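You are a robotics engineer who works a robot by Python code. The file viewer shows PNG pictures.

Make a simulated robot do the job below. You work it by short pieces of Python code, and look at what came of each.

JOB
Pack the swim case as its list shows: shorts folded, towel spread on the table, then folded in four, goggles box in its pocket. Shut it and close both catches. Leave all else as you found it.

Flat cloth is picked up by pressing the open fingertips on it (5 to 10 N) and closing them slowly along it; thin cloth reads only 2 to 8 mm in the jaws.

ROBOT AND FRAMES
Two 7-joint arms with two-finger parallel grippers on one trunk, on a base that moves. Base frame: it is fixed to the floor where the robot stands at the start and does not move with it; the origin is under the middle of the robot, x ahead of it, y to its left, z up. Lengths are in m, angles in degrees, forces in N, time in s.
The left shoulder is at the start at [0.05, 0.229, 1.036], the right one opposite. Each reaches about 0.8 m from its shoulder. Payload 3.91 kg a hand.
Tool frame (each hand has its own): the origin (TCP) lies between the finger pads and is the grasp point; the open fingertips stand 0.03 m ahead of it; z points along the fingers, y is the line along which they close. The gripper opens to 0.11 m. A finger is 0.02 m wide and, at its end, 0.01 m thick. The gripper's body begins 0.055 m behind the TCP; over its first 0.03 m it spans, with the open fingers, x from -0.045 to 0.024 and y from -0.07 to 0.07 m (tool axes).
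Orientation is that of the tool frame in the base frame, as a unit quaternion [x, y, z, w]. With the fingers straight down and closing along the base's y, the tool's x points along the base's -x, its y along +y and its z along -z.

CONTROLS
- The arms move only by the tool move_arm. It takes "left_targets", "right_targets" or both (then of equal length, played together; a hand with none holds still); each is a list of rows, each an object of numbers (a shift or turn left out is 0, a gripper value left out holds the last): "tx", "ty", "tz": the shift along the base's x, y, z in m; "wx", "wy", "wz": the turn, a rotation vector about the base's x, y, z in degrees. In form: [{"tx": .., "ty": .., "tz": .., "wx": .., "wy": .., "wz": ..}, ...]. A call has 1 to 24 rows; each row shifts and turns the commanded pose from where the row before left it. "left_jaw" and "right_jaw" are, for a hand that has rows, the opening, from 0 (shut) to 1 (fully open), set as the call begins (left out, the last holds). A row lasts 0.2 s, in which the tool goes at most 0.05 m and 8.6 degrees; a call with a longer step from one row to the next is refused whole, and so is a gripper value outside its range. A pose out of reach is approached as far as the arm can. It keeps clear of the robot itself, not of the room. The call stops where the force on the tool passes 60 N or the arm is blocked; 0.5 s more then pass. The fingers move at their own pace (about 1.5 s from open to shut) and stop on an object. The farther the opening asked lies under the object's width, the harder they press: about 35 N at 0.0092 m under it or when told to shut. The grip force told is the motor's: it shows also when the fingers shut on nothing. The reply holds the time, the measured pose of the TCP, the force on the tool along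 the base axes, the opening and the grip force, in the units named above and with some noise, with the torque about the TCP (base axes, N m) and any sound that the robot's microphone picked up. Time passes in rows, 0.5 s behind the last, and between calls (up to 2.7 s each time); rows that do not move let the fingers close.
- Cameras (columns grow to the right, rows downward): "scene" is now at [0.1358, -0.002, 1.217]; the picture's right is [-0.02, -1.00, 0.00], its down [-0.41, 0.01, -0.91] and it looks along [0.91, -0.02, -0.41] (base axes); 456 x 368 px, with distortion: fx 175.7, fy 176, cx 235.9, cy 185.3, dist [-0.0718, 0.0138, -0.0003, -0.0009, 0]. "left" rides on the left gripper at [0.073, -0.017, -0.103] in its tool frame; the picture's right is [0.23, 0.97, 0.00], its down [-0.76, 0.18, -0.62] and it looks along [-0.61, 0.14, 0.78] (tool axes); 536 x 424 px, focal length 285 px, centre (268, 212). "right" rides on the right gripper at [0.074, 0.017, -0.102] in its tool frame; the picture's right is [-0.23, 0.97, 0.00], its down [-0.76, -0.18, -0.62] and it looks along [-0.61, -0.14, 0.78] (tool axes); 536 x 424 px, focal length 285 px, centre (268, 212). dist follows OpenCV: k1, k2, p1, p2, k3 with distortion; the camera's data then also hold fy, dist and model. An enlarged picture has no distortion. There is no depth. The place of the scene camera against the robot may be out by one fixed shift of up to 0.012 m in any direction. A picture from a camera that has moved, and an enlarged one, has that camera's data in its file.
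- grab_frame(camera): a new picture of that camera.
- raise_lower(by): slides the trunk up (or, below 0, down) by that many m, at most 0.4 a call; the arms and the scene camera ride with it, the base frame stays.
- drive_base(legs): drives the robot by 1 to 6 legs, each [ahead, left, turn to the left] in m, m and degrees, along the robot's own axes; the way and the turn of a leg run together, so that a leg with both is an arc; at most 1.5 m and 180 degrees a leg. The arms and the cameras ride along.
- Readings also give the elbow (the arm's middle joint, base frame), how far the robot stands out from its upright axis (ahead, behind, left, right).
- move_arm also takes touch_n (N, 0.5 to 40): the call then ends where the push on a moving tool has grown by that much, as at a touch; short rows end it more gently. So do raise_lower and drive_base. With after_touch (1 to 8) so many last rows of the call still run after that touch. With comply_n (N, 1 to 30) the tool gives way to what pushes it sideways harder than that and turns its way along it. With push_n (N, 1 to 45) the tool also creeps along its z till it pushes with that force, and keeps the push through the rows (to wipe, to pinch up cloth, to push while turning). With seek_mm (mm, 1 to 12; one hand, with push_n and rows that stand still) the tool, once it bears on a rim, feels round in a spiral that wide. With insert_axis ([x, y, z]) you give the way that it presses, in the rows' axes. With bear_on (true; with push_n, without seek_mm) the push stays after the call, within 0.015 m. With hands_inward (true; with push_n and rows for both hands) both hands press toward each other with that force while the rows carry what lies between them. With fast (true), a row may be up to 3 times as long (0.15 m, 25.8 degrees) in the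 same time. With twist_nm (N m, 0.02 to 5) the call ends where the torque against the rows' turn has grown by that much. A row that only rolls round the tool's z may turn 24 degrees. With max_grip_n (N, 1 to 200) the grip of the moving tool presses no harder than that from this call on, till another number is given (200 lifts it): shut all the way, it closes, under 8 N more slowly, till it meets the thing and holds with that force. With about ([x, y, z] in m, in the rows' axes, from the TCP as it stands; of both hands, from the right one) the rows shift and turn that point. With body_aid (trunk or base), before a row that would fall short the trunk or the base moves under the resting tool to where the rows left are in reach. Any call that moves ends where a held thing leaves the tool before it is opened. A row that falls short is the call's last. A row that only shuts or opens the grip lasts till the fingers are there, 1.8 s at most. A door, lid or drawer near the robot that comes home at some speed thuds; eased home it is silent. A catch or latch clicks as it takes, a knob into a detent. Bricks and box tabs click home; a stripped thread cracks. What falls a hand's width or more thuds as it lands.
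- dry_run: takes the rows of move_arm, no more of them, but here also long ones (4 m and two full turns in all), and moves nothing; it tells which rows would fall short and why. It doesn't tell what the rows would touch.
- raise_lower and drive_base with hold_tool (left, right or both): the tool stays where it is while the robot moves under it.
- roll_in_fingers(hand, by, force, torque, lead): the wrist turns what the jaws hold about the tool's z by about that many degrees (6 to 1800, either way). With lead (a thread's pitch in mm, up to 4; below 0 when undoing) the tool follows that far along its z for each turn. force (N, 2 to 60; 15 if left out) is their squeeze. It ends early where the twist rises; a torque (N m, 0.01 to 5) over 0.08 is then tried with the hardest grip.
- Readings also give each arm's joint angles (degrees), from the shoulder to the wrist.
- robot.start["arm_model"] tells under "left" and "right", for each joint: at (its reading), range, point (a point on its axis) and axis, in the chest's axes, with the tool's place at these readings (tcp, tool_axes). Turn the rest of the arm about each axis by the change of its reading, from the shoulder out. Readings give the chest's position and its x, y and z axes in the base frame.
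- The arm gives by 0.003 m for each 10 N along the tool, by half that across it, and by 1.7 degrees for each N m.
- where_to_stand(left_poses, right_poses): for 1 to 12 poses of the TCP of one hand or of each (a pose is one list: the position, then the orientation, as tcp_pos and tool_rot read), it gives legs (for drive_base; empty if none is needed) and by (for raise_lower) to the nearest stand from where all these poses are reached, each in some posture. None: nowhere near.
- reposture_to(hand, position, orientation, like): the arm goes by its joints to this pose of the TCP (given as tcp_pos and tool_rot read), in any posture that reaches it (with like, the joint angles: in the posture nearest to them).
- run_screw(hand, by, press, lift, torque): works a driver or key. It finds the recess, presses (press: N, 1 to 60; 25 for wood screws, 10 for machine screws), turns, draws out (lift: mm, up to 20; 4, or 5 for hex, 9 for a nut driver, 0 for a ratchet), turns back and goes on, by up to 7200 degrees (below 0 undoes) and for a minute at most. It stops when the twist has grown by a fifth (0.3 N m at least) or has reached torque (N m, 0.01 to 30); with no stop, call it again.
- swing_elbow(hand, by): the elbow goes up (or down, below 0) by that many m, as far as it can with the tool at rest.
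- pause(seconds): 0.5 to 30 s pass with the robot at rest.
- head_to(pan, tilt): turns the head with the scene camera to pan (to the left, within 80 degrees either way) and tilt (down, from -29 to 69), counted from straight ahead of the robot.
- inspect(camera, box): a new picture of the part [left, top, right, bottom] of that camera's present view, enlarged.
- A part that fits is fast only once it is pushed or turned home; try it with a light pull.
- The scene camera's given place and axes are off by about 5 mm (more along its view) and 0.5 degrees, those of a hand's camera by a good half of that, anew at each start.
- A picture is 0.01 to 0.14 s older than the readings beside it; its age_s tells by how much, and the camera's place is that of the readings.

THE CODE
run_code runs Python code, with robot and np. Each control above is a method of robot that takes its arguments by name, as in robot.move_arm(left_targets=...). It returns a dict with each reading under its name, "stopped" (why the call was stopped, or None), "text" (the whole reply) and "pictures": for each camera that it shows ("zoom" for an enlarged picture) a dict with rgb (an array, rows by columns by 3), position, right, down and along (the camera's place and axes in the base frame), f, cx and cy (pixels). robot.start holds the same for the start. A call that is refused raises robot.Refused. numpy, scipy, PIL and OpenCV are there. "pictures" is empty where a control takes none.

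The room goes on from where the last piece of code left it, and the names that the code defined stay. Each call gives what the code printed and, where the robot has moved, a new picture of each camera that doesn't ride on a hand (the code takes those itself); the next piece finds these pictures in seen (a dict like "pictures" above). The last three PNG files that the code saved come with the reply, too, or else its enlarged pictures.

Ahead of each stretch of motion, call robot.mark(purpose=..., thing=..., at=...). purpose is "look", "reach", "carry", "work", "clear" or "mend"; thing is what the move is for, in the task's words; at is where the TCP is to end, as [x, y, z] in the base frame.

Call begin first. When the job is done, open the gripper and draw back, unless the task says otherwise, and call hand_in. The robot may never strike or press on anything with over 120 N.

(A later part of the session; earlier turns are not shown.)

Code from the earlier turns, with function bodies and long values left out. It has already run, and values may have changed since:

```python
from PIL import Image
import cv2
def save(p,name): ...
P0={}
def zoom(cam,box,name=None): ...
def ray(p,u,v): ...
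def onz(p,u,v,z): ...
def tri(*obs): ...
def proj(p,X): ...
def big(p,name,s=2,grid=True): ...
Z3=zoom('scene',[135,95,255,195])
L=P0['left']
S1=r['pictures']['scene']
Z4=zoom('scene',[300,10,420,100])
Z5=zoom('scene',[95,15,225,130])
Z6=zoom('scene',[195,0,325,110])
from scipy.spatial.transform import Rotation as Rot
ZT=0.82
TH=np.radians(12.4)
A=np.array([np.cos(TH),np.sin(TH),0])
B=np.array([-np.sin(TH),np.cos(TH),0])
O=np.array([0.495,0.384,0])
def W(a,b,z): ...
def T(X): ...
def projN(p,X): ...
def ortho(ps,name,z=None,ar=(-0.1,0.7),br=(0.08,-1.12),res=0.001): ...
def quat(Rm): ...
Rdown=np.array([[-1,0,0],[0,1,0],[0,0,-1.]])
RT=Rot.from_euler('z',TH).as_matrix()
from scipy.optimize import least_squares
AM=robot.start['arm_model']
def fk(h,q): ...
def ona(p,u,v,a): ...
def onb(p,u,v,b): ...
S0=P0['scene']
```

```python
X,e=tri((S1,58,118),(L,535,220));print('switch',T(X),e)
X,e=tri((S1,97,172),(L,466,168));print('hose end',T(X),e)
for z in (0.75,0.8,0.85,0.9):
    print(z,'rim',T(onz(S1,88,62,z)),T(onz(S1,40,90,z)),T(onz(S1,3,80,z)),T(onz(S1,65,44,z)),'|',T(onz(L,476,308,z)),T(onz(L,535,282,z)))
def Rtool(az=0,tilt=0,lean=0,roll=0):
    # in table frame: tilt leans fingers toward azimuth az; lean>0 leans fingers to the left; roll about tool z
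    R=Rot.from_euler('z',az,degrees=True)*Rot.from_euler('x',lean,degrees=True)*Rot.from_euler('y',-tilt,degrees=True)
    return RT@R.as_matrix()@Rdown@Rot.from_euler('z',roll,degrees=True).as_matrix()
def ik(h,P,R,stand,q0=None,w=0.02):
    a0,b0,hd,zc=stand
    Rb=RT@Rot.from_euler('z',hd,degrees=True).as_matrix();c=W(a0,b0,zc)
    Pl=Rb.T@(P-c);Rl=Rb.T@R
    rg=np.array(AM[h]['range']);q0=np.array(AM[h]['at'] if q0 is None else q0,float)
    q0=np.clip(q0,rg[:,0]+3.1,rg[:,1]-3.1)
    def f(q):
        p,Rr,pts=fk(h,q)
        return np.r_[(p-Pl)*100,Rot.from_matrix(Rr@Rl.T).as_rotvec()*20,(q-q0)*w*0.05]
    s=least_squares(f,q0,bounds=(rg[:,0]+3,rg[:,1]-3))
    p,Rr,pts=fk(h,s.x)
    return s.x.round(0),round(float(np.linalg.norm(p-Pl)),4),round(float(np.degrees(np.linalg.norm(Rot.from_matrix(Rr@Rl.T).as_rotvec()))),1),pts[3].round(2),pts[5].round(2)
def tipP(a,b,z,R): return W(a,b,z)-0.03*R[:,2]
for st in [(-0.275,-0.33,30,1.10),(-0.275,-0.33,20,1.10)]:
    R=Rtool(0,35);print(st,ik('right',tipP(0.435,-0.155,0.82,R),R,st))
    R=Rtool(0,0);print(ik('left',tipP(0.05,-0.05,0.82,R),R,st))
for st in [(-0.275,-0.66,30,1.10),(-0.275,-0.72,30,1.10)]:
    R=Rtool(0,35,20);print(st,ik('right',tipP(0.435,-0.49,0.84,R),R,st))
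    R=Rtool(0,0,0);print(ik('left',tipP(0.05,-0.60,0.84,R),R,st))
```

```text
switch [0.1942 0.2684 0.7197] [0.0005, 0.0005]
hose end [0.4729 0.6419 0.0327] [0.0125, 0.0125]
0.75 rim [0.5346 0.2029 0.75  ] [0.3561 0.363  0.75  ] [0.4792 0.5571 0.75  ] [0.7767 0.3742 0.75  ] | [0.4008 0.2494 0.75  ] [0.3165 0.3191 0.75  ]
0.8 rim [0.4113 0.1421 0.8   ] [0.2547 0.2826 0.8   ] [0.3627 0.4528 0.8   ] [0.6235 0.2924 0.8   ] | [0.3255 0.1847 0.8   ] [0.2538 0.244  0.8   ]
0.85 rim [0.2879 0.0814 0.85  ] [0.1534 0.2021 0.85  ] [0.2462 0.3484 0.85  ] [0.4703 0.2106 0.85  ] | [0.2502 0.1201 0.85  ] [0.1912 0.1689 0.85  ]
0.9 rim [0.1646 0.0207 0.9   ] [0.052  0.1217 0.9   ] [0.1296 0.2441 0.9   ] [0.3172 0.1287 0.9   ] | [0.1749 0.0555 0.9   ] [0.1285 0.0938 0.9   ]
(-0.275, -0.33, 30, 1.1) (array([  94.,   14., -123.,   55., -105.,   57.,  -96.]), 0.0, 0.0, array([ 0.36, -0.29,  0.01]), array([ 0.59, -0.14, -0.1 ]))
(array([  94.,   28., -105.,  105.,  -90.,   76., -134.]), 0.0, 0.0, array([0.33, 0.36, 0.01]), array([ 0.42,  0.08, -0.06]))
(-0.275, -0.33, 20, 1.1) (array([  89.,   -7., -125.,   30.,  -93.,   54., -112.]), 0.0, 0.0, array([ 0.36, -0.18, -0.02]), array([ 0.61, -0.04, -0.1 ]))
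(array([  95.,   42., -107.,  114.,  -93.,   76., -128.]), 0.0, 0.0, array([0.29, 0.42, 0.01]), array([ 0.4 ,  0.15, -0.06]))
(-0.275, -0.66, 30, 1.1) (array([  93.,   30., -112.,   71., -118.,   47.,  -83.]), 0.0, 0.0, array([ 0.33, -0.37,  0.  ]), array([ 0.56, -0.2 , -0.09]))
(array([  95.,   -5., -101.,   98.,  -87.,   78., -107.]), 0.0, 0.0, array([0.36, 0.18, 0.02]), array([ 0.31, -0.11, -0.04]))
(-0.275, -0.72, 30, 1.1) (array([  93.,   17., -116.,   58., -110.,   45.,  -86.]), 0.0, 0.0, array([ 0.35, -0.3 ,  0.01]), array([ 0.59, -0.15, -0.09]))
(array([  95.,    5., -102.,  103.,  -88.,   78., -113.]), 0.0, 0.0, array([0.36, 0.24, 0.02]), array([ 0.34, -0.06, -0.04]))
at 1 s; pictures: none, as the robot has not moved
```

```python
def upd(r):
    global ST
    ST={**globals().get('ST',{}),**{k:v for k,v in r.items() if k not in('pictures',)}}
    return r
def stand():
    x,y,h=ST['robot x, y, heading'];t=T([x,y,0]);return (round(t[0],4),round(t[1],4),round(h-np.degrees(TH),2),ST['chest position'][2])
def show(r,hands=('left','right')):
    upd(r)
    print('t',r.get('time'),'stopped',r.get('stopped'),'stand',stand())
    for h in hands:
        if h+'_tcp_pos' in r:
            R=Rot.from_quat(r[h+'_tool_rot']).as_matrix();p=np.array(r[h+'_tcp_pos'])
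            print(' ',h,'tcp',T(p),'tip',T(p+0.03*R[:,2]),'z',(RT.T@R[:,2]).round(2),'F',(RT.T@np.array(r[h+'_force'])).round(1),'w',r[h+'_grip_width'],'gf',r[h+'_gripper_force'],'q',r[h+'_joint angles'])
    for l in r['text'].split('\n'):
        k=l.split(':')[0]
        if not any(k.startswith(s) for s in('time','left_','right_','trunk travel','robot x','stands out','chest','head pan')): print('  >',l)
    return r
def leg_to(a,b,hd):
    x,y,h=ST['robot x, y, heading'];P=W(a,b,0);d=P[:2]-np.array([x,y]);hr=np.radians(h)
    d=np.array([[np.cos(hr),np.sin(hr)],[-np.sin(hr),np.cos(hr)]])@d
    th=np.radians(hd)+TH-hr
    if abs(th)>1e-4:
        V=np.array([[np.sin(th),-(1-np.cos(th))],[1-np.cos(th),np.sin(th)]])/th;d=np.linalg.solve(V,d)
    return [float(d[0]),float(d[1]),float(np.degrees(th))]
upd(robot.start)
robot.mark(purpose='reach',thing='shorts',at=list(W(0.05,-0.05,0.85)))
show(robot.raise_lower(by=0.065))
lg=leg_to(-0.28,-0.335,30);print(lg)
show(robot.drive_base(legs=[lg]))
r=show(robot.head_to(pan=-25,tilt=42));print(r['text'])
```

```text
t 2.8 stopped None stand (np.float64(-0.5683), np.float64(-0.2717), np.float64(-12.5), 1.1002)
  left tcp [-0.0256 -0.18    1.0439] tip [-0.0259 -0.18    1.0139] z [-0.01 -0.   -1.  ] F [ 0.  -0.4  0.5] w 0.1099 gf 0.1 q [111.9, 37.9, -98.6, 84.2, -73.0, 96.9, -133.6]
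  right tcp [-0.2493 -0.5374  1.0938] tip [-0.2492 -0.5372  1.0638] z [ 0.    0.01 -1.  ] F [0.  0.1 0. ] w 0.1099 gf 0.2 q [130.2, 49.5, -102.2, 113.6, -58.9, 96.9, -117.1]
[0.2817319666133569, -0.10889634133474611, 42.49999999999999]
t 5.3 stopped None stand (np.float64(-0.2783), np.float64(-0.3296), np.float64(30.3), 1.1)
  left tcp [0.0604 0.0993 1.0449] tip [0.0604 0.0991 1.0149] z [-0.   -0.01 -1.  ] F [ 0.2 -0.  -0.1] w 0.1099 gf 0.0 q [112.0, 37.9, -98.5, 84.1, -73.0, 97.0, -133.7]
  right tcp [ 0.1373 -0.3154  1.0946] tip [ 0.1372 -0.3153  1.0646] z [-0.  0. -1.] F [ 0.2 -0.1  0.1] w 0.1099 gf 0.1 q [130.3, 49.5, -102.2, 113.5, -58.8, 96.9, -117.1]
t 6.5 stopped None stand (np.float64(-0.2779), np.float64(-0.3297), np.float64(30.3), 1.1002)
  left tcp [0.0609 0.0994 1.0449] tip [0.0608 0.0992 1.0149] z [-0.   -0.01 -1.  ] F [ 0.2  0.1 -0.1] w 0.1099 gf 0.0 q [112.0, 37.9, -98.5, 84.1, -73.0, 97.0, -133.7]
  right tcp [ 0.1378 -0.3153  1.0946] tip [ 0.1378 -0.3152  1.0646] z [-0.    0.01 -1.  ] F [ 0.2 -0.   0.1] w 0.1099 gf 0.2 q [130.3, 49.5, -102.2, 113.5, -58.9, 96.9, -117.1]
time: 6.5
left_tcp_pos: [0.5331, 0.4941, 1.0449]
left_tool_rot: [-0.366, 0.931, -0.003, -0.002]
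left_force: [0.2, 0.1, -0.1]
left_wrist_torque: [-0.01, 0.03, 0.0]
left_grip_width: 0.1099
left_gripper_force: 0.0
left_joint angles: [112.0, 37.9, -98.5, 84.1, -73.0, 97.0, -133.7]
left_elbow: [0.2359, 0.493, 1.1929]
right_tcp_pos: [0.6973, 0.1056, 1.0946]
right_tool_rot: [-0.366, 0.931, 0.003, 0.0]
right_force: [0.2, 0.0, 0.1]
right_wrist_torque: [0.0, 0.03, 0.0]
right_grip_width: 0.1099
right_gripper_force: 0.2
right_joint angles: [130.3, 49.5, -102.2, 113.5, -58.9, 96.9, -117.1]
right_elbow: [0.7619, -0.1851, 1.2368]
trunk travel left (down, up): [-0.32, 0.183]
robot x, y, heading: [0.2944, 0.0023, 42.7]
stands out: [0.56, 0.3, 0.47, 0.52]
chest position: [0.2959, 0.0004, 1.1002]
chest axes: [[0.736, 0.677, 0.0], [-0.677, 0.736, 0.0], [0.0, 0.0, 1.0]]
head pan, tilt: [-24.9, 42.1]
at 7 s; pictures: scene
```

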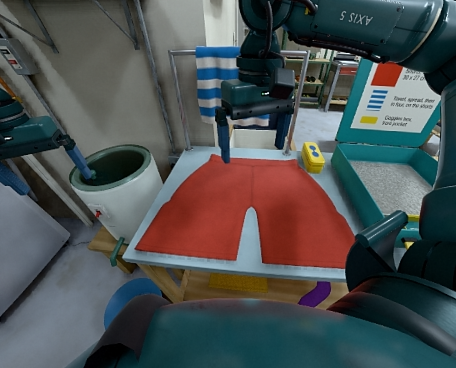

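```python
def grab(c):
    return robot.grab_frame(camera=c)['pictures'][c]
S2=grab('scene');L2=grab('left');R2=grab('right')
Z8=zoom('scene',[125,140,265,275]);Z9=zoom('scene',[235,135,375,280]);Z10=zoom('scene',[320,120,450,240])
ortho([S2,Z8,Z9],'a.png');big(R2,'b.png');big(Z10,'c.png')
```

```text
at 7 s; pictures: a.png, b.png, c.png
```

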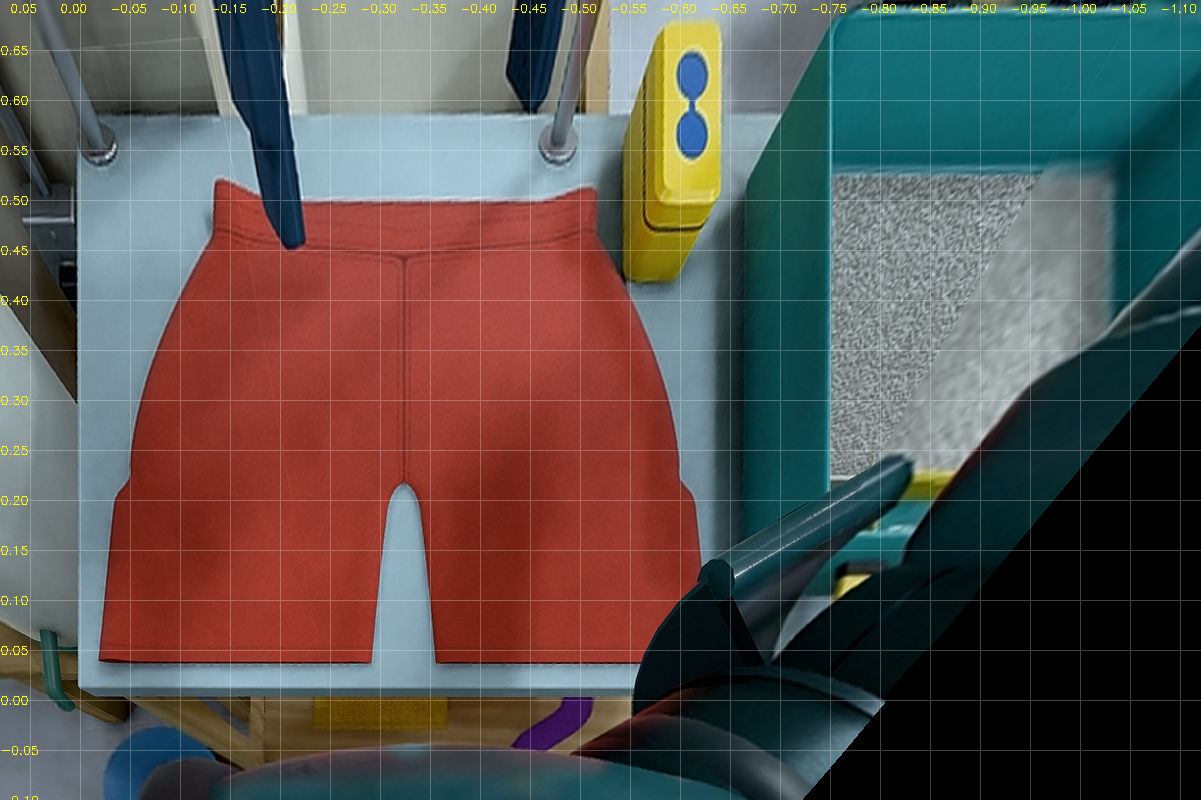

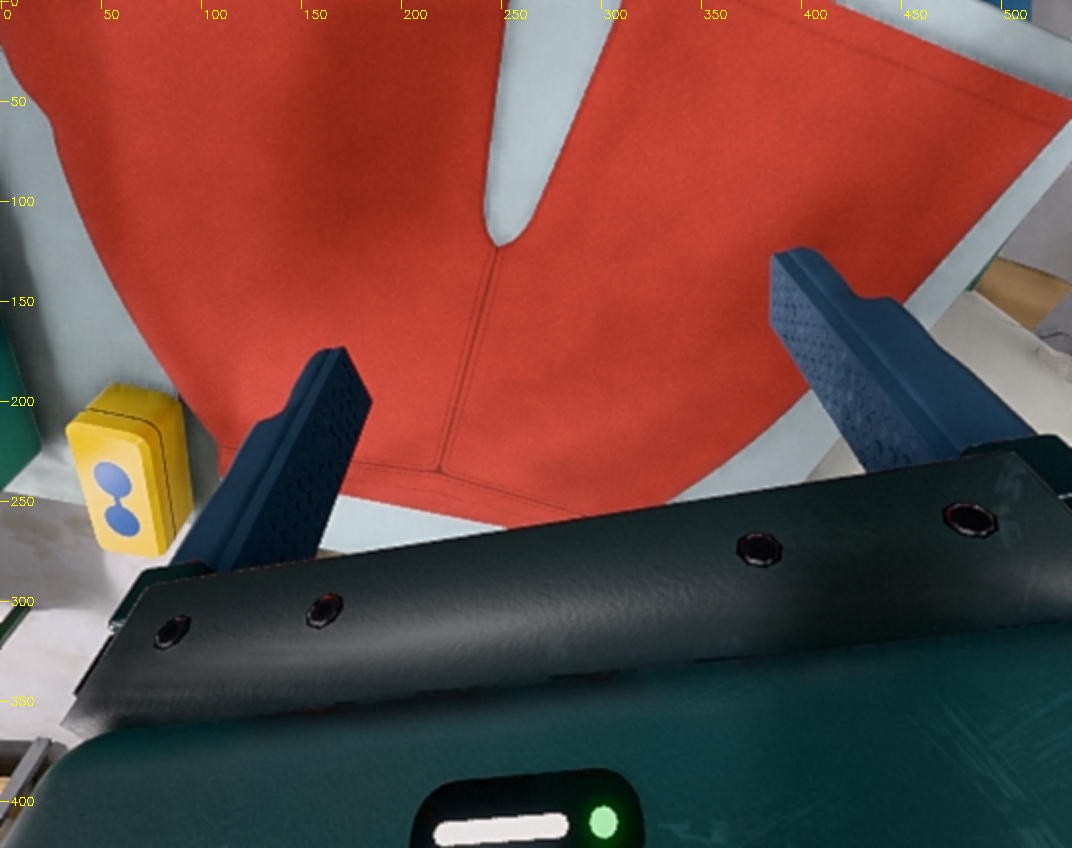

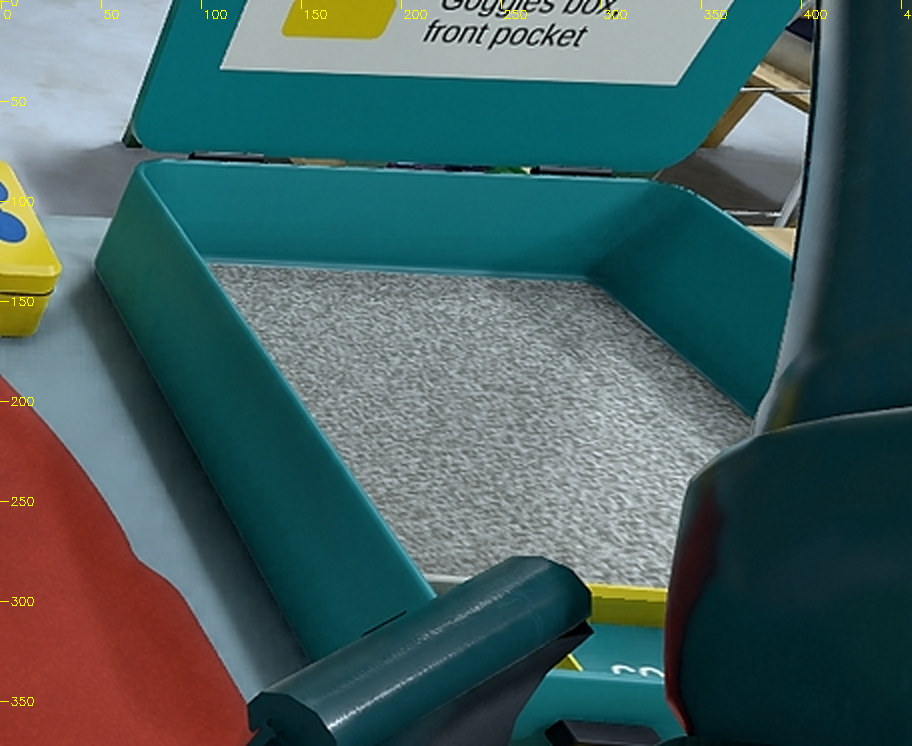

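```python
ortho([R2],'a.png',br=(0.08,-0.8));big(L2,'b.png')
for n,uv,ab in(('crotch',(249,122),(0.217,-0.325)),('junction',(220,235),(0.442,-0.325))):
    u,v=proj(S2,W(ab[0],ab[1],ZT))
    X,e=tri((S2,u,v),(R2,*uv));print(n,T(X),e,T(onz(R2,*uv,ZT)))
for n,ab1,ab2 in(('crotch',(0.191,-0.325),(0.217,-0.325)),('junction',(0.416,-0.325),(0.442,-0.325))):
    X,e=tri((S1,*proj(S1,W(*ab1,ZT))),(S2,*proj(S2,W(*ab2,ZT))));print(n,T(X),e)
print(S2['position'],S2['along'])
```

```text
crotch [ 0.2054 -0.3208  0.8346] [0.0037, 0.0037] [ 0.212  -0.3164  0.82  ]
junction [ 0.3868 -0.3192  0.8616] [0.0045, 0.0045] [ 0.4291 -0.3122  0.82  ]
crotch [ 0.2376 -0.3267  0.7962] [0.0008, 0.0008]
junction [ 0.4711 -0.3265  0.7991] [0.0007, 0.0007]
[0.4081 0.0491 1.2493] [ 0.7072  0.2252 -0.6701]
at 7 s; pictures: a.png, b.png
```

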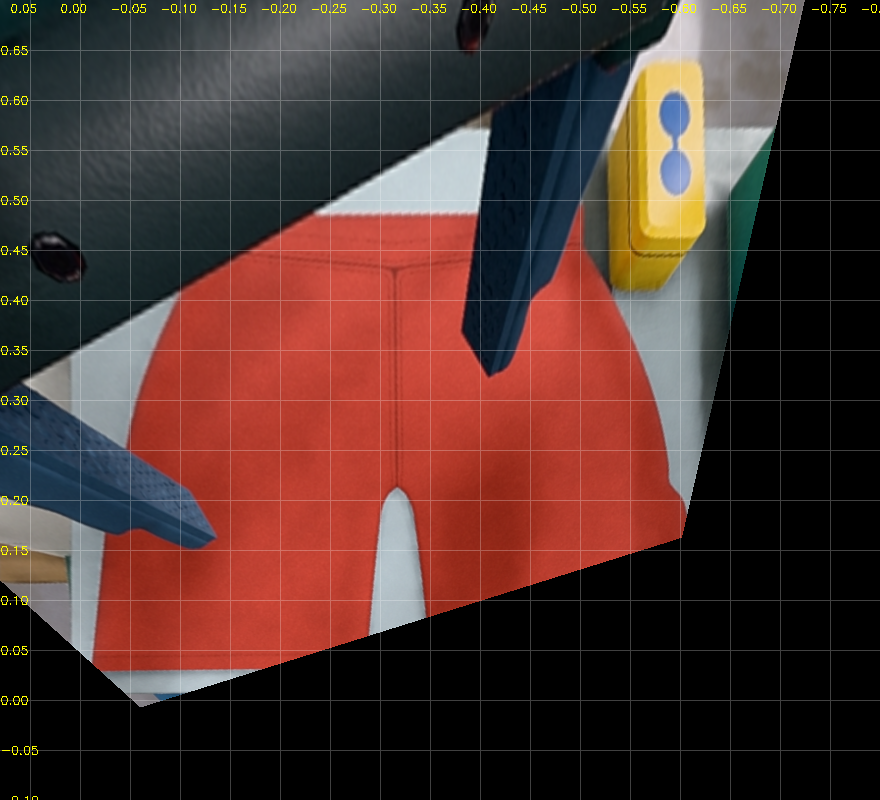

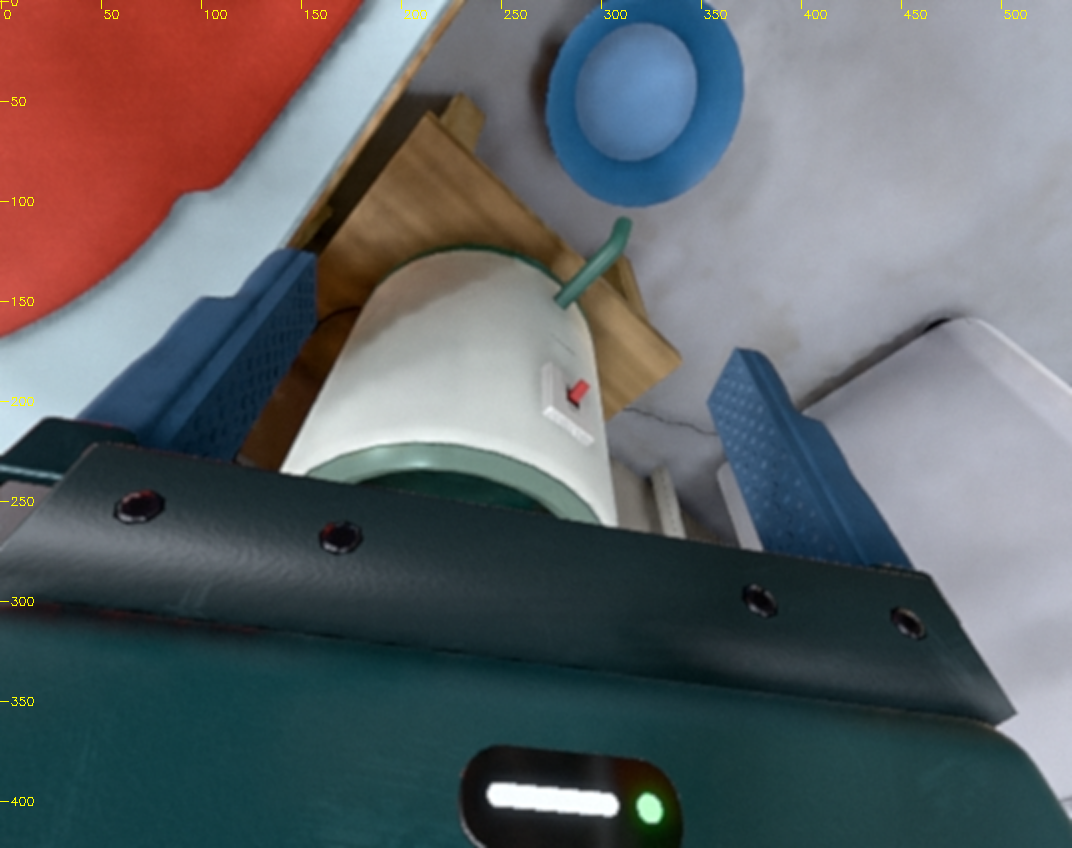

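```python
from scipy.interpolate import PchipInterpolator, CubicSpline
from scipy.spatial.transform import Slerp
def pose(h): return np.array(ST[h+'_tcp_pos'],float),Rot.from_quat(ST[h+'_tool_rot']).as_matrix()
def tipT(h):
    p,R=pose(h);return T(p+0.03*R[:,2])
def TP(a,b,z,R): return (tipP(a,b,z,R),R)
def path_fn(start,wps,ts=None):
    Ps=np.array([start[0]]+[w[0] for w in wps]);Rs=Rot.from_matrix(np.array([start[1]]+[w[1] for w in wps]))
    if ts is None:
        d=np.maximum(np.linalg.norm(np.diff(Ps,axis=0),axis=1)/0.05,np.degrees((Rs[1:]*Rs[:-1].inv()).magnitude())/8.6)+1e-3
        ts=np.r_[0,np.cumsum(d)]/d.sum()
    f=PchipInterpolator(ts,Ps,axis=0) if len(Ps)>2 else (lambda s:Ps[0]+np.outer(s,Ps[1]-Ps[0]))
    sl=Slerp(ts,Rs)
    return lambda s:(f(s),sl(np.clip(s,0,1)))
def mkrows(paths,step=0.04,ang=7.5,ease=0.5,nmin=1,sync=False,starts=None):
    fns={}
    for h,w in paths.items():
        ts=np.linspace(0,1,len(w)+1) if sync is True else (sync if sync is not False else None)
        fns[h]=path_fn((starts or {}).get(h) or pose(h),w,ts)
    for n in range(nmin,200):
        u=np.linspace(0,1,n+1);s=(1-ease)*u+ease*(3*u**2-2*u**3);ok=True;out={}
        for h,f in fns.items():
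            P,R=f(s);dP=np.diff(P,axis=0);dR=np.degrees((R[1:]*R[:-1].inv()).as_rotvec())
            if np.linalg.norm(dP,axis=1).max()>step or np.linalg.norm(dR,axis=1).max()>ang: ok=False;break
            out[h]=[dict(tx=float(p[0]),ty=float(p[1]),tz=float(p[2]),wx=float(w[0]),wy=float(w[1]),wz=float(w[2])) for p,w in zip(dP,dR)]
        if ok: return out
def go(left=None,right=None,lj=None,rj=None,step=0.04,ang=7.5,ease=0.5,nmin=1,sync=False,dry=False,still=0,starts=None,**kw):
    paths={h:w for h,w in(('left',left),('right',right)) if w is not None}
    rows=mkrows(paths,step,ang,ease,nmin,sync,starts)
    for h in rows: rows[h]+= [{'tx':0.0}]*still
    n=len(next(iter(rows.values())))
    if dry:
        if n>24:
            k=int(np.ceil(n/24));rows=mkrows(paths,step*k,ang*k,ease,1,sync,starts)
        r=robot.dry_run(**{h+'_targets':v for h,v in rows.items()});print('dry',n,r['text']);return r
    for i in range(0,n,24):
        a={h+'_targets':v[i:i+24] for h,v in rows.items()}
        if lj is not None and i==0:a['left_jaw']=float(lj/0.11)
        if rj is not None and i==0:a['right_jaw']=float(rj/0.11)
        r=robot.move_arm(**a,**kw);upd(r)
        if r['stopped']:break
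    return show(r,list(paths))
RL=Rtool(0,0);RR=Rtool(0,30)
pl=[TP(0.065,-0.035,0.87,RL)];pr=[TP(0.44,-0.15,0.87,RR)]
go(pl,pr,dry=True)
```

```text
dry 13 every row is in reach
at 7 s; pictures: scene
```

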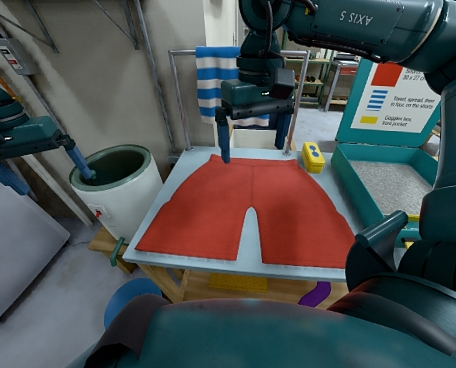

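```python
robot.mark(purpose='reach',thing='shorts, left side seam',at=list(tipP(0.065,-0.035,0.82,RL)))
go(pl,pr,lj=0.052,rj=0.052)
L3=grab('left');R3=grab('right');S3=grab('scene')
big(L3,'a.png');big(R3,'b.png')
ortho([L3,R3],'c.png',br=(0.08,-0.6))
```

```text
t 9.5 stopped None stand (np.float64(-0.2779), np.float64(-0.3297), np.float64(30.3), 1.1001)
  left tcp [ 0.0649 -0.0353  0.9   ] tip [ 0.0649 -0.0352  0.87  ] z [-0.  0. -1.] F [-0.2  0.  -0.2] w 0.0525 gf 0.1 q [98.7, 28.1, -102.6, 100.6, -84.0, 80.4, -139.1]
  right tcp [ 0.4247 -0.1498  0.8956] tip [ 0.4397 -0.1498  0.8696] z [ 0.5  -0.   -0.87] F [0.2 0.1 0.2] w 0.0522 gf 0.1 q [96.7, 13.0, -117.2, 48.1, -96.7, 63.5, -109.0]
  > left joints allow a turn about the tool's z of: [30.0, -330.0]
  > right joints allow a turn about the tool's z of: [280.0, -60.0]
at 10 s; pictures: scene, a.png, b.png, c.png
```

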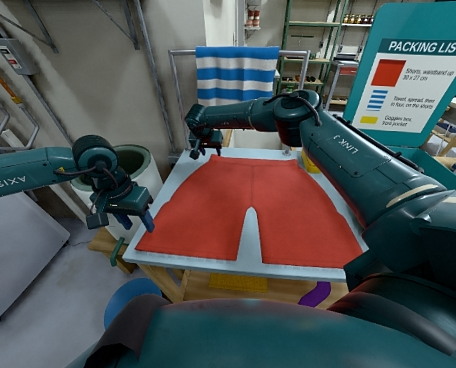

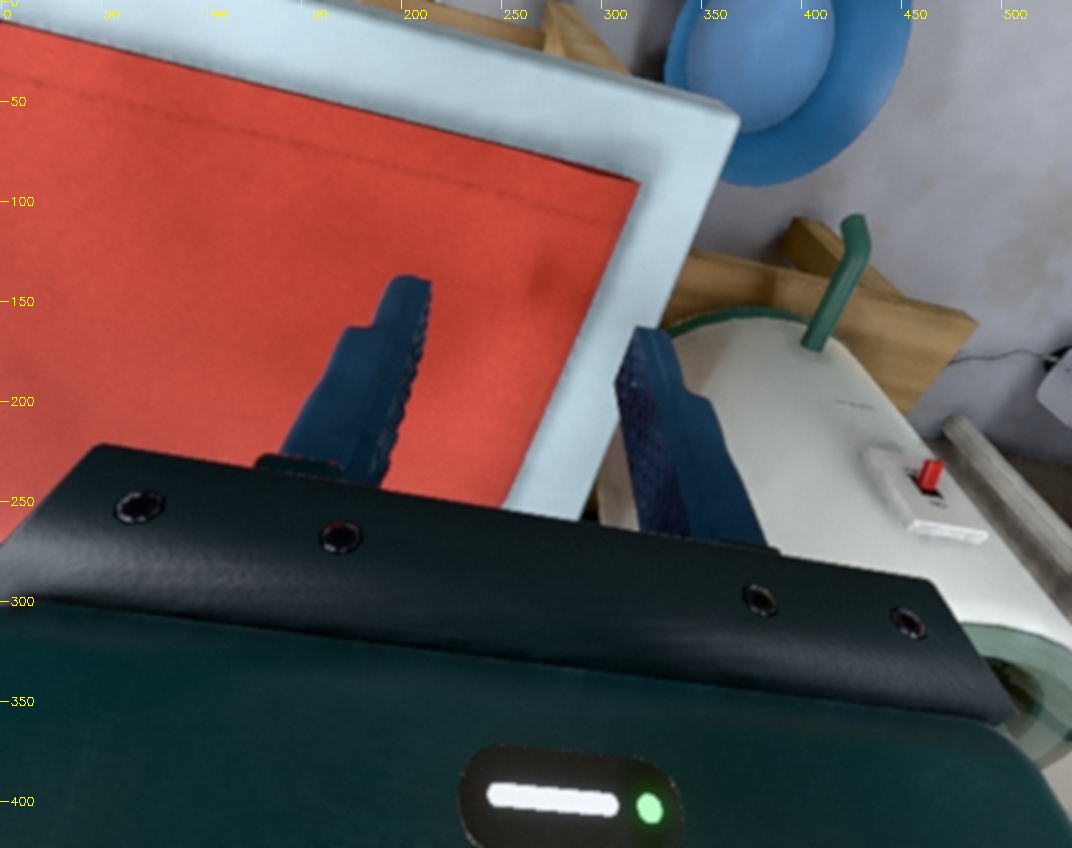

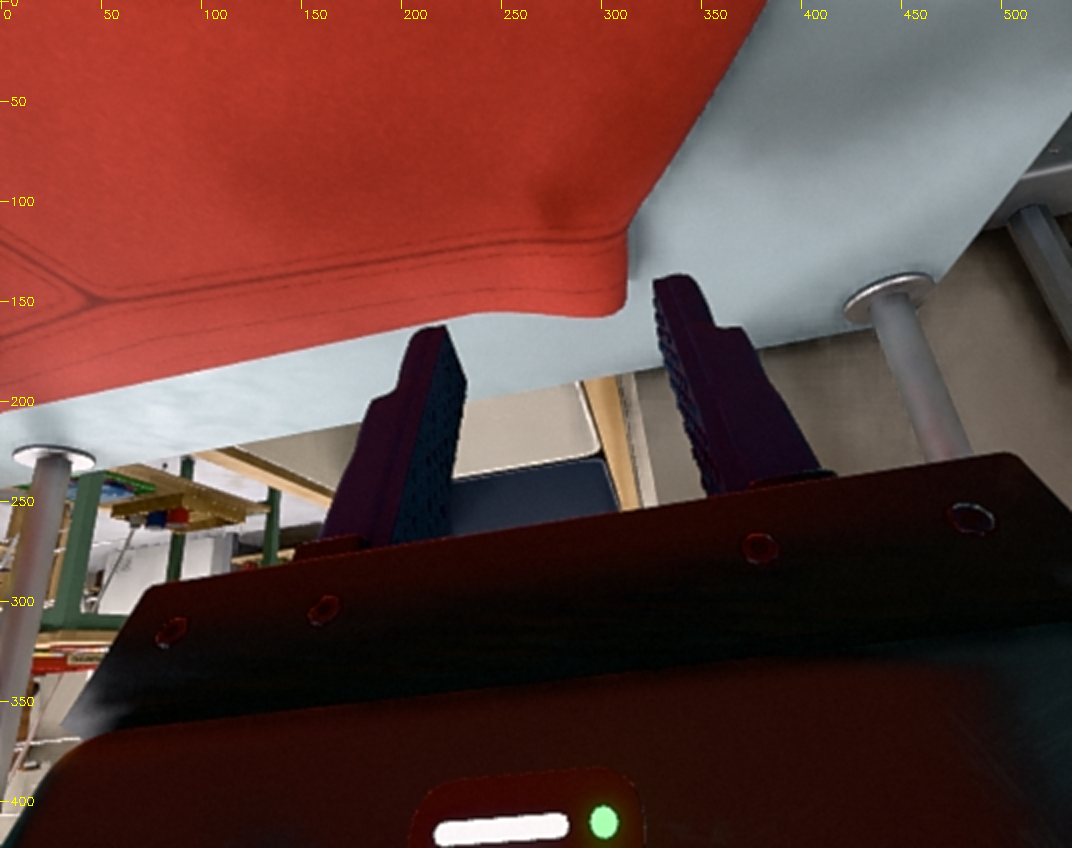

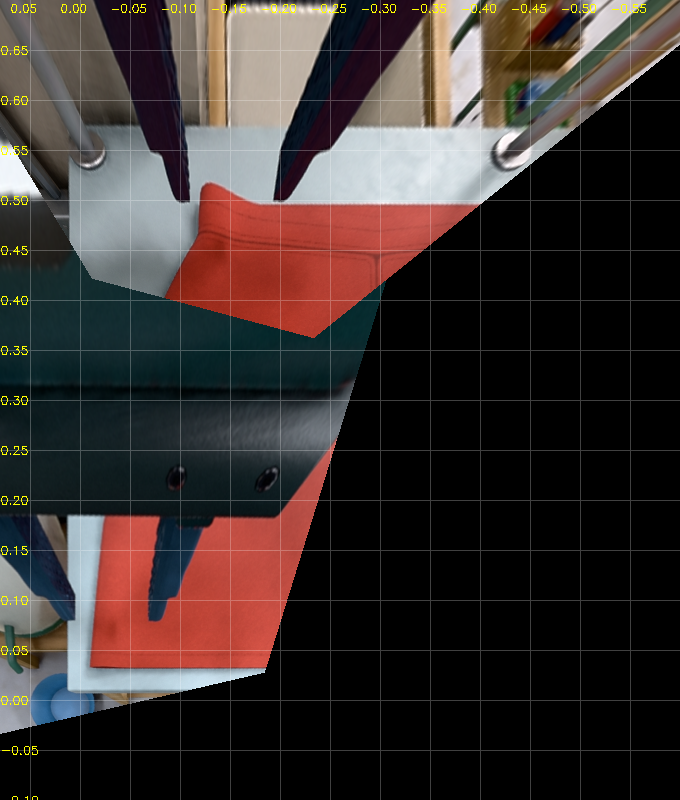

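```python
X,e=tri((R2,220,235),(R3,48,149.5));print('junction',T(X),e)
X,e=tri((L,458,129),(L3,369,61));print('table corner',T(X),e)
X,e=tri((L,427,154),(L3,319.5,91));print('hem corner',T(X),e)
for z in (0.80,0.805,0.81,0.815):
    print(z,'junction',T(onz(R2,220,235,z))[:2],T(onz(R3,48,149.5,z))[:2],T(onz(S2,*proj(S2,W(0.442,-0.325,ZT)),z))[:2],'wb corner',T(onz(R3,313,115,z))[:2],'edge',T(onz(R3,345,62,z))[:2],'hem',T(onz(L3,319.5,91,z))[:2],T(onz(L3,296,145,z))[:2])
```

```text
junction [ 0.4512 -0.3107  0.8049] [0.0054, 0.0054]
table corner [0.0144 0.024  0.7886] [0.0004, 0.0004]
hem corner [ 0.0382 -0.0051  0.7999] [0.0002, 0.0002]
0.8 junction [ 0.4484 -0.3108] [ 0.4641 -0.3216] [ 0.4699 -0.3258] wb corner [ 0.4923 -0.1156] edge [ 0.4497 -0.0935] hem [ 0.038  -0.0051] [ 0.0795 -0.0093]
0.805 junction [ 0.4436 -0.3112] [ 0.4589 -0.3151] [ 0.4629 -0.3256] wb corner [ 0.4861 -0.1161] edge [ 0.445  -0.0948] hem [ 0.0368 -0.0062] [ 0.0773 -0.0104]
0.81 junction [ 0.4388 -0.3115] [ 0.4536 -0.3087] [ 0.4559 -0.3254] wb corner [ 0.4799 -0.1167] edge [ 0.4403 -0.0962] hem [ 0.0356 -0.0074] [ 0.0751 -0.0115]
0.815 junction [ 0.434  -0.3118] [ 0.4484 -0.3023] [ 0.449  -0.3252] wb corner [ 0.4738 -0.1173] edge [ 0.4355 -0.0975] hem [ 0.0345 -0.0086] [ 0.0729 -0.0125]
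at 10 s; pictures: none, as the robot has not moved
```

```python
ZT=0.80
RR=Rtool(0,40)
pl=[TP(0.068,-0.033,0.822,RL)];pr=[TP(0.468,-0.133,0.828,RR)]
r=go(pl,pr,dry=True,)
if 'every row' in r['text']:
    go(pl,pr,step=0.025)
    go([TP(0.068,-0.033,0.79,RL)],[TP(0.468,-0.133,0.796,RR)],step=0.004,ease=0,touch_n=4)
L4=grab('left');R4=grab('right');big(L4,'a.png');big(R4,'b.png')
```

```text
dry 2 every row is in reach
t 10.7 stopped None stand (np.float64(-0.2779), np.float64(-0.3297), np.float64(30.3), 1.1001)
  left tcp [ 0.0675 -0.0325  0.8522] tip [ 0.0675 -0.0323  0.8222] z [-0.  0. -1.] F [ 0.2 -0.1 -0.2] w 0.0525 gf 0.0 q [93.8, 27.2, -105.2, 98.8, -88.7, 76.3, -139.3]
  right tcp [ 0.4487 -0.1334  0.8515] tip [ 0.468  -0.1334  0.8285] z [ 0.64  0.   -0.77] F [0.  0.  0.3] w 0.0522 gf 0.1 q [89.9, 6.7, -122.0, 38.7, -105.7, 54.6, -101.9]
  > left joints allow a turn about the tool's z of: [30.0, -310.0]
  > right joints allow a turn about the tool's z of: [280.0, -70.0]
t 12.6 stopped stopped in row 7 (right hand): the force on the tool changed by as much as was asked; the commanded pose now lies on the row's line, as far along as the tool got stand (np.float64(-0.2779), np.float64(-0.3297), np.float64(30.3), 1.1001)
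  left tcp [ 0.068  -0.0324  0.8344] tip [ 0.068  -0.0325  0.8044] z [-0.   -0.01 -1.  ] F [-0.1  0.   0. ] w 0.0525 gf 0.2 q [91.8, 27.0, -106.0, 97.9, -90.2, 74.6, -139.6]
  right tcp [ 0.4489 -0.133   0.8362] tip [ 0.4682 -0.1331  0.8133] z [ 0.64 -0.   -0.76] F [0.5 0.3 2.6] w 0.0522 gf 0.1 q [87.8, 5.6, -122.3, 36.3, -106.3, 53.5, -101.9]
  > left joints allow a turn about the tool's z of: [30.0, -310.0]
  > right joints allow a turn about the tool's z of: [280.0, -70.0]
  > stopped in row 7 (right hand): the force on the tool changed by as much as was asked; the commanded pose now lies on the row's line, as far along as the tool got
at 13 s; pictures: scene, a.png, b.png
```

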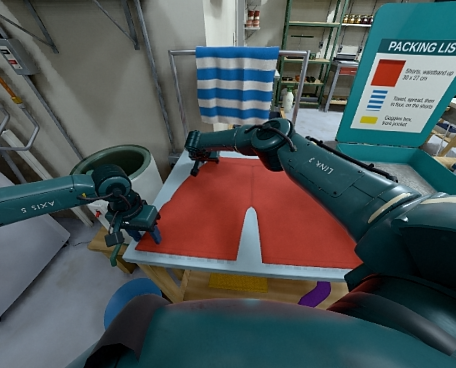

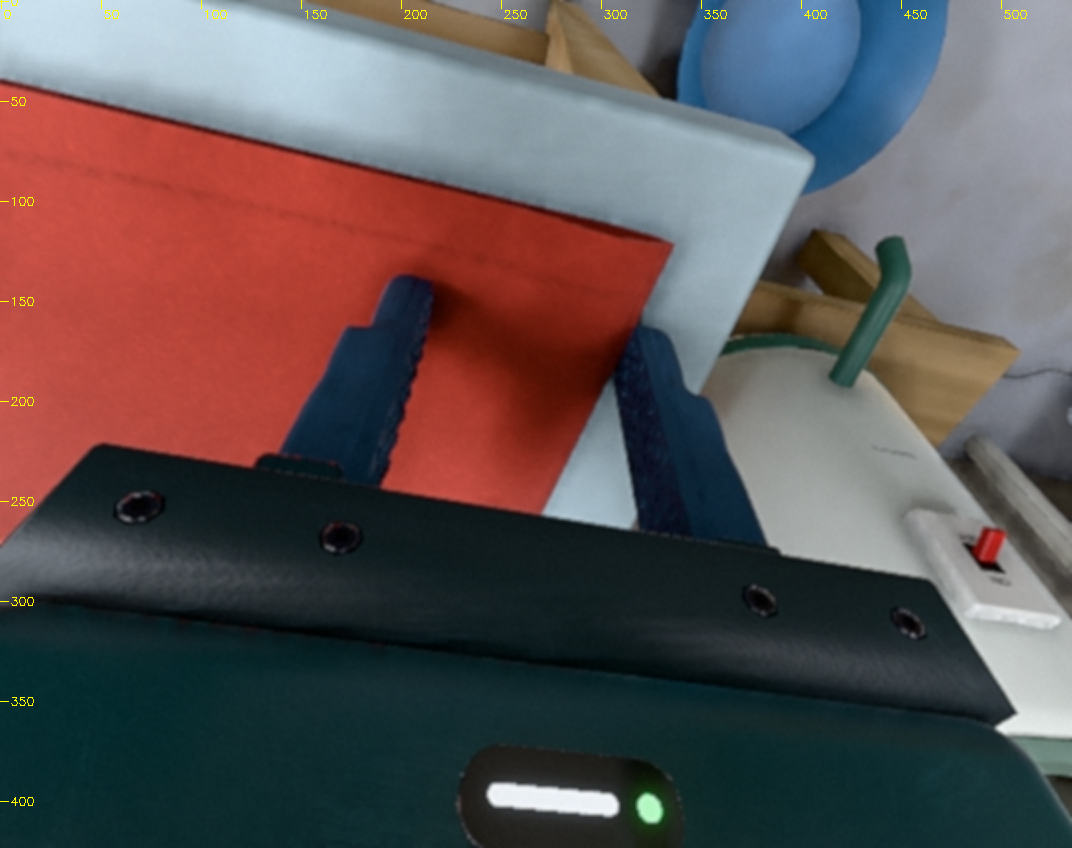

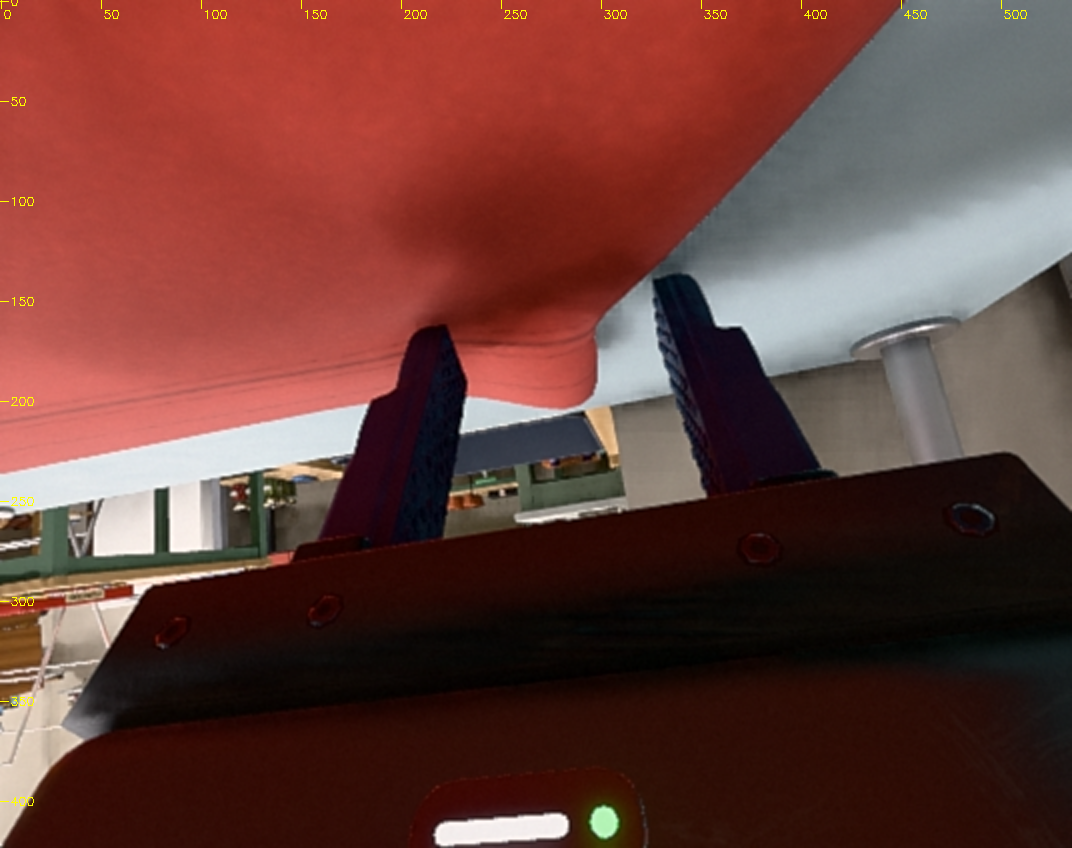

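```python
Z0=lambda n:[{'tx':0.0}]*n
robot.mark(purpose='work',thing='shorts, pinch the side seam',at=list(pose('left')[0]))
show(robot.move_arm(left_targets=Z0(4),right_targets=Z0(4),push_n=7))
show(robot.move_arm(left_targets=Z0(7),right_targets=Z0(7),left_jaw=0,right_jaw=0,push_n=7))
L4=grab('left');R4=grab('right');big(L4,'a.png');big(R4,'b.png')
```

```text
t 13.9 stopped None stand (np.float64(-0.278), np.float64(-0.3297), np.float64(30.3), 1.1002)
  left tcp [ 0.0678 -0.0325  0.8301] tip [ 0.0678 -0.0328  0.8001] z [ 0.   -0.01 -1.  ] F [-1.   1.4  8.3] w 0.0525 gf 0.1 q [91.2, 27.0, -106.1, 97.6, -90.6, 74.0, -139.8]
  right tcp [ 0.4506 -0.1328  0.8358] tip [ 0.47   -0.1329  0.8129] z [ 0.65 -0.01 -0.76] F [-2.4 -0.6  5.1] w 0.0525 gf 0.6 q [87.2, 4.9, -122.1, 34.3, -105.9, 53.3, -103.1]
  > left joints allow a turn about the tool's z of: [30.0, -310.0]
  > right joints allow a turn about the tool's z of: [280.0, -70.0]
t 20.2 stopped None stand (np.float64(-0.278), np.float64(-0.3297), np.float64(30.3), 1.1002)
  left tcp [ 0.0683 -0.0344  0.8305] tip [ 0.0687 -0.0346  0.8005] z [ 0.01 -0.01 -1.  ] F [ 2.1 -1.9  6.7] w 0.008 gf 11.1 q [91.2, 27.1, -106.1, 98.2, -91.3, 73.6, -139.1]
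  right tcp [ 0.4517 -0.1333  0.836 ] tip [ 0.4711 -0.1333  0.8131] z [ 0.65 -0.   -0.76] F [-2.6 -1.   7.7] w 0.0046 gf 11.2 q [87.2, 5.0, -122.0, 34.3, -106.0, 53.0, -103.4]
  > left joints allow a turn about the tool's z of: [30.0, -310.0]
  > right joints allow a turn about the tool's z of: [280.0, -70.0]
at 20 s; pictures: scene, a.png, b.png
```

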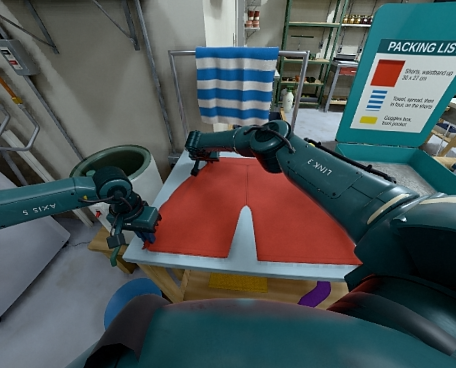

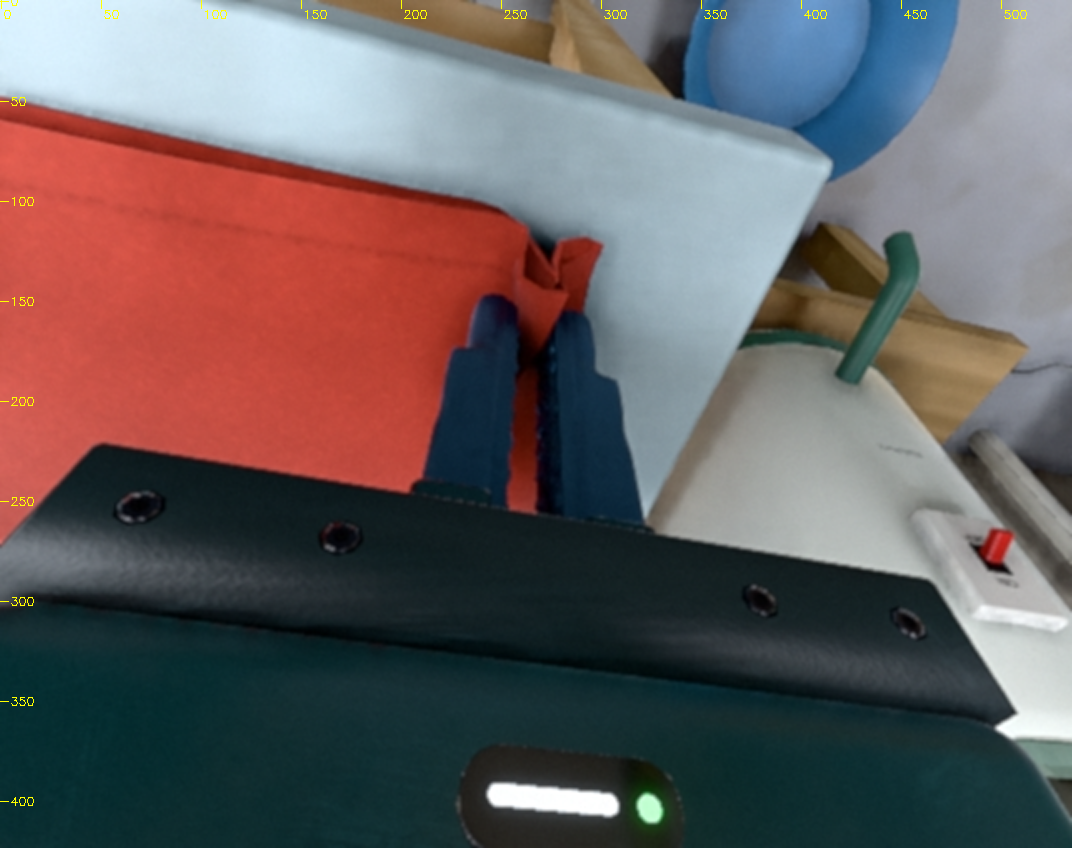

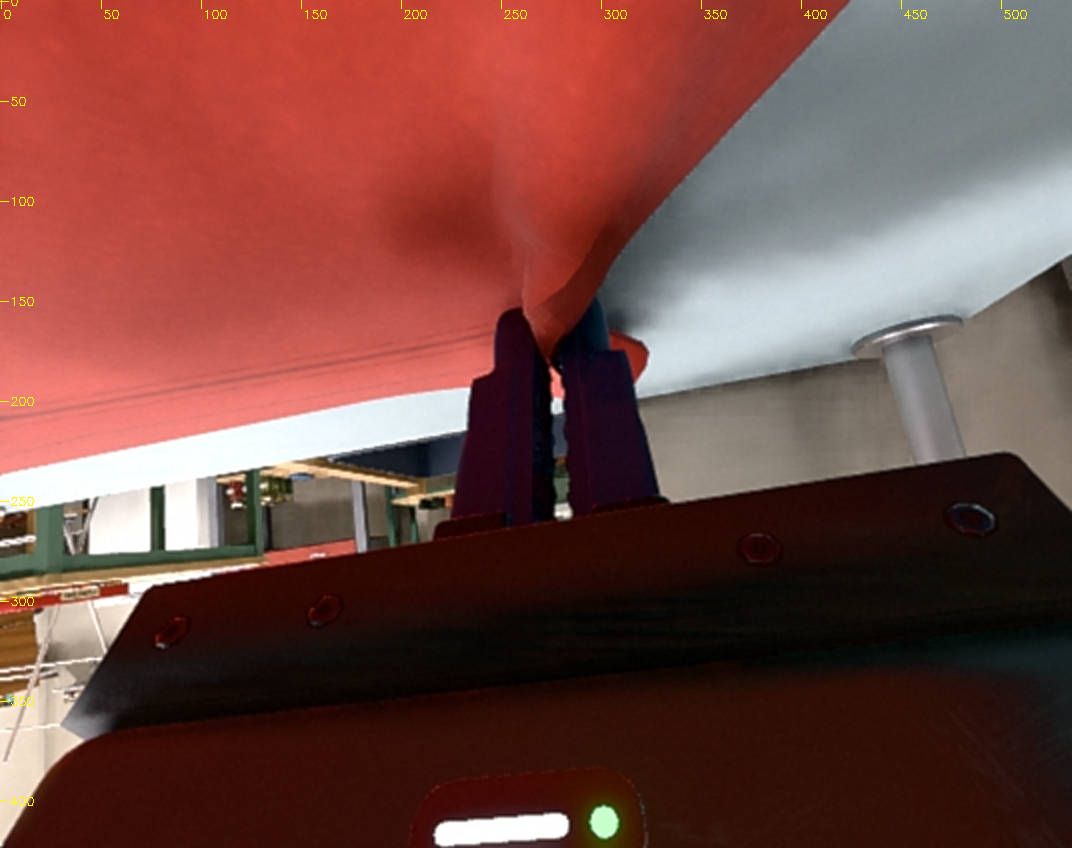

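```python
S4=grab('scene');Z8=zoom('scene',[125,140,265,275]);Z9=zoom('scene',[235,135,375,280])
ortho([S4,Z8,Z9],'c.png',br=(0.08,-0.8))
robot.mark(purpose='work',thing='shorts, fold left half over right',at=list(tipP(0.068,-0.55,0.825,RL)))
RR2=Rtool(0,38)
go([TP(0.068,-0.048,0.85,RL),TP(0.068,-0.115,0.93,RL)],[TP(0.47,-0.140,0.84,RR),TP(0.468,-0.172,0.882,RR2)],lj=0,rj=0,step=0.025,sync=True)
L5=grab('left');R5=grab('right');Za=zoom('scene',[115,120,375,290]);big(Za,'a.png');big(R5,'b.png')
```

```text
t 22.7 stopped None stand (np.float64(-0.2779), np.float64(-0.3297), np.float64(30.3), 1.0998)
  left tcp [ 0.0681 -0.1135  0.9563] tip [ 0.0678 -0.1133  0.9263] z [-0.01  0.01 -1.  ] F [ 0.5 -0.1 -0.4] w 0.0059 gf 3.3 q [102.5, 18.0, -95.9, 100.3, -78.3, 86.8, -128.9]
  right tcp [ 0.4495 -0.1719  0.9015] tip [ 0.4678 -0.1719  0.8778] z [ 0.61 -0.   -0.79] F [-0.6  0.1 -0.3] w 0.0046 gf 10.9 q [98.3, 16.6, -120.9, 53.4, -104.5, 58.8, -102.3]
  > left joints allow a turn about the tool's z of: [40.0, -330.0]
  > right joints allow a turn about the tool's z of: [280.0, -70.0]
at 23 s; pictures: scene, c.png, a.png, b.png
```

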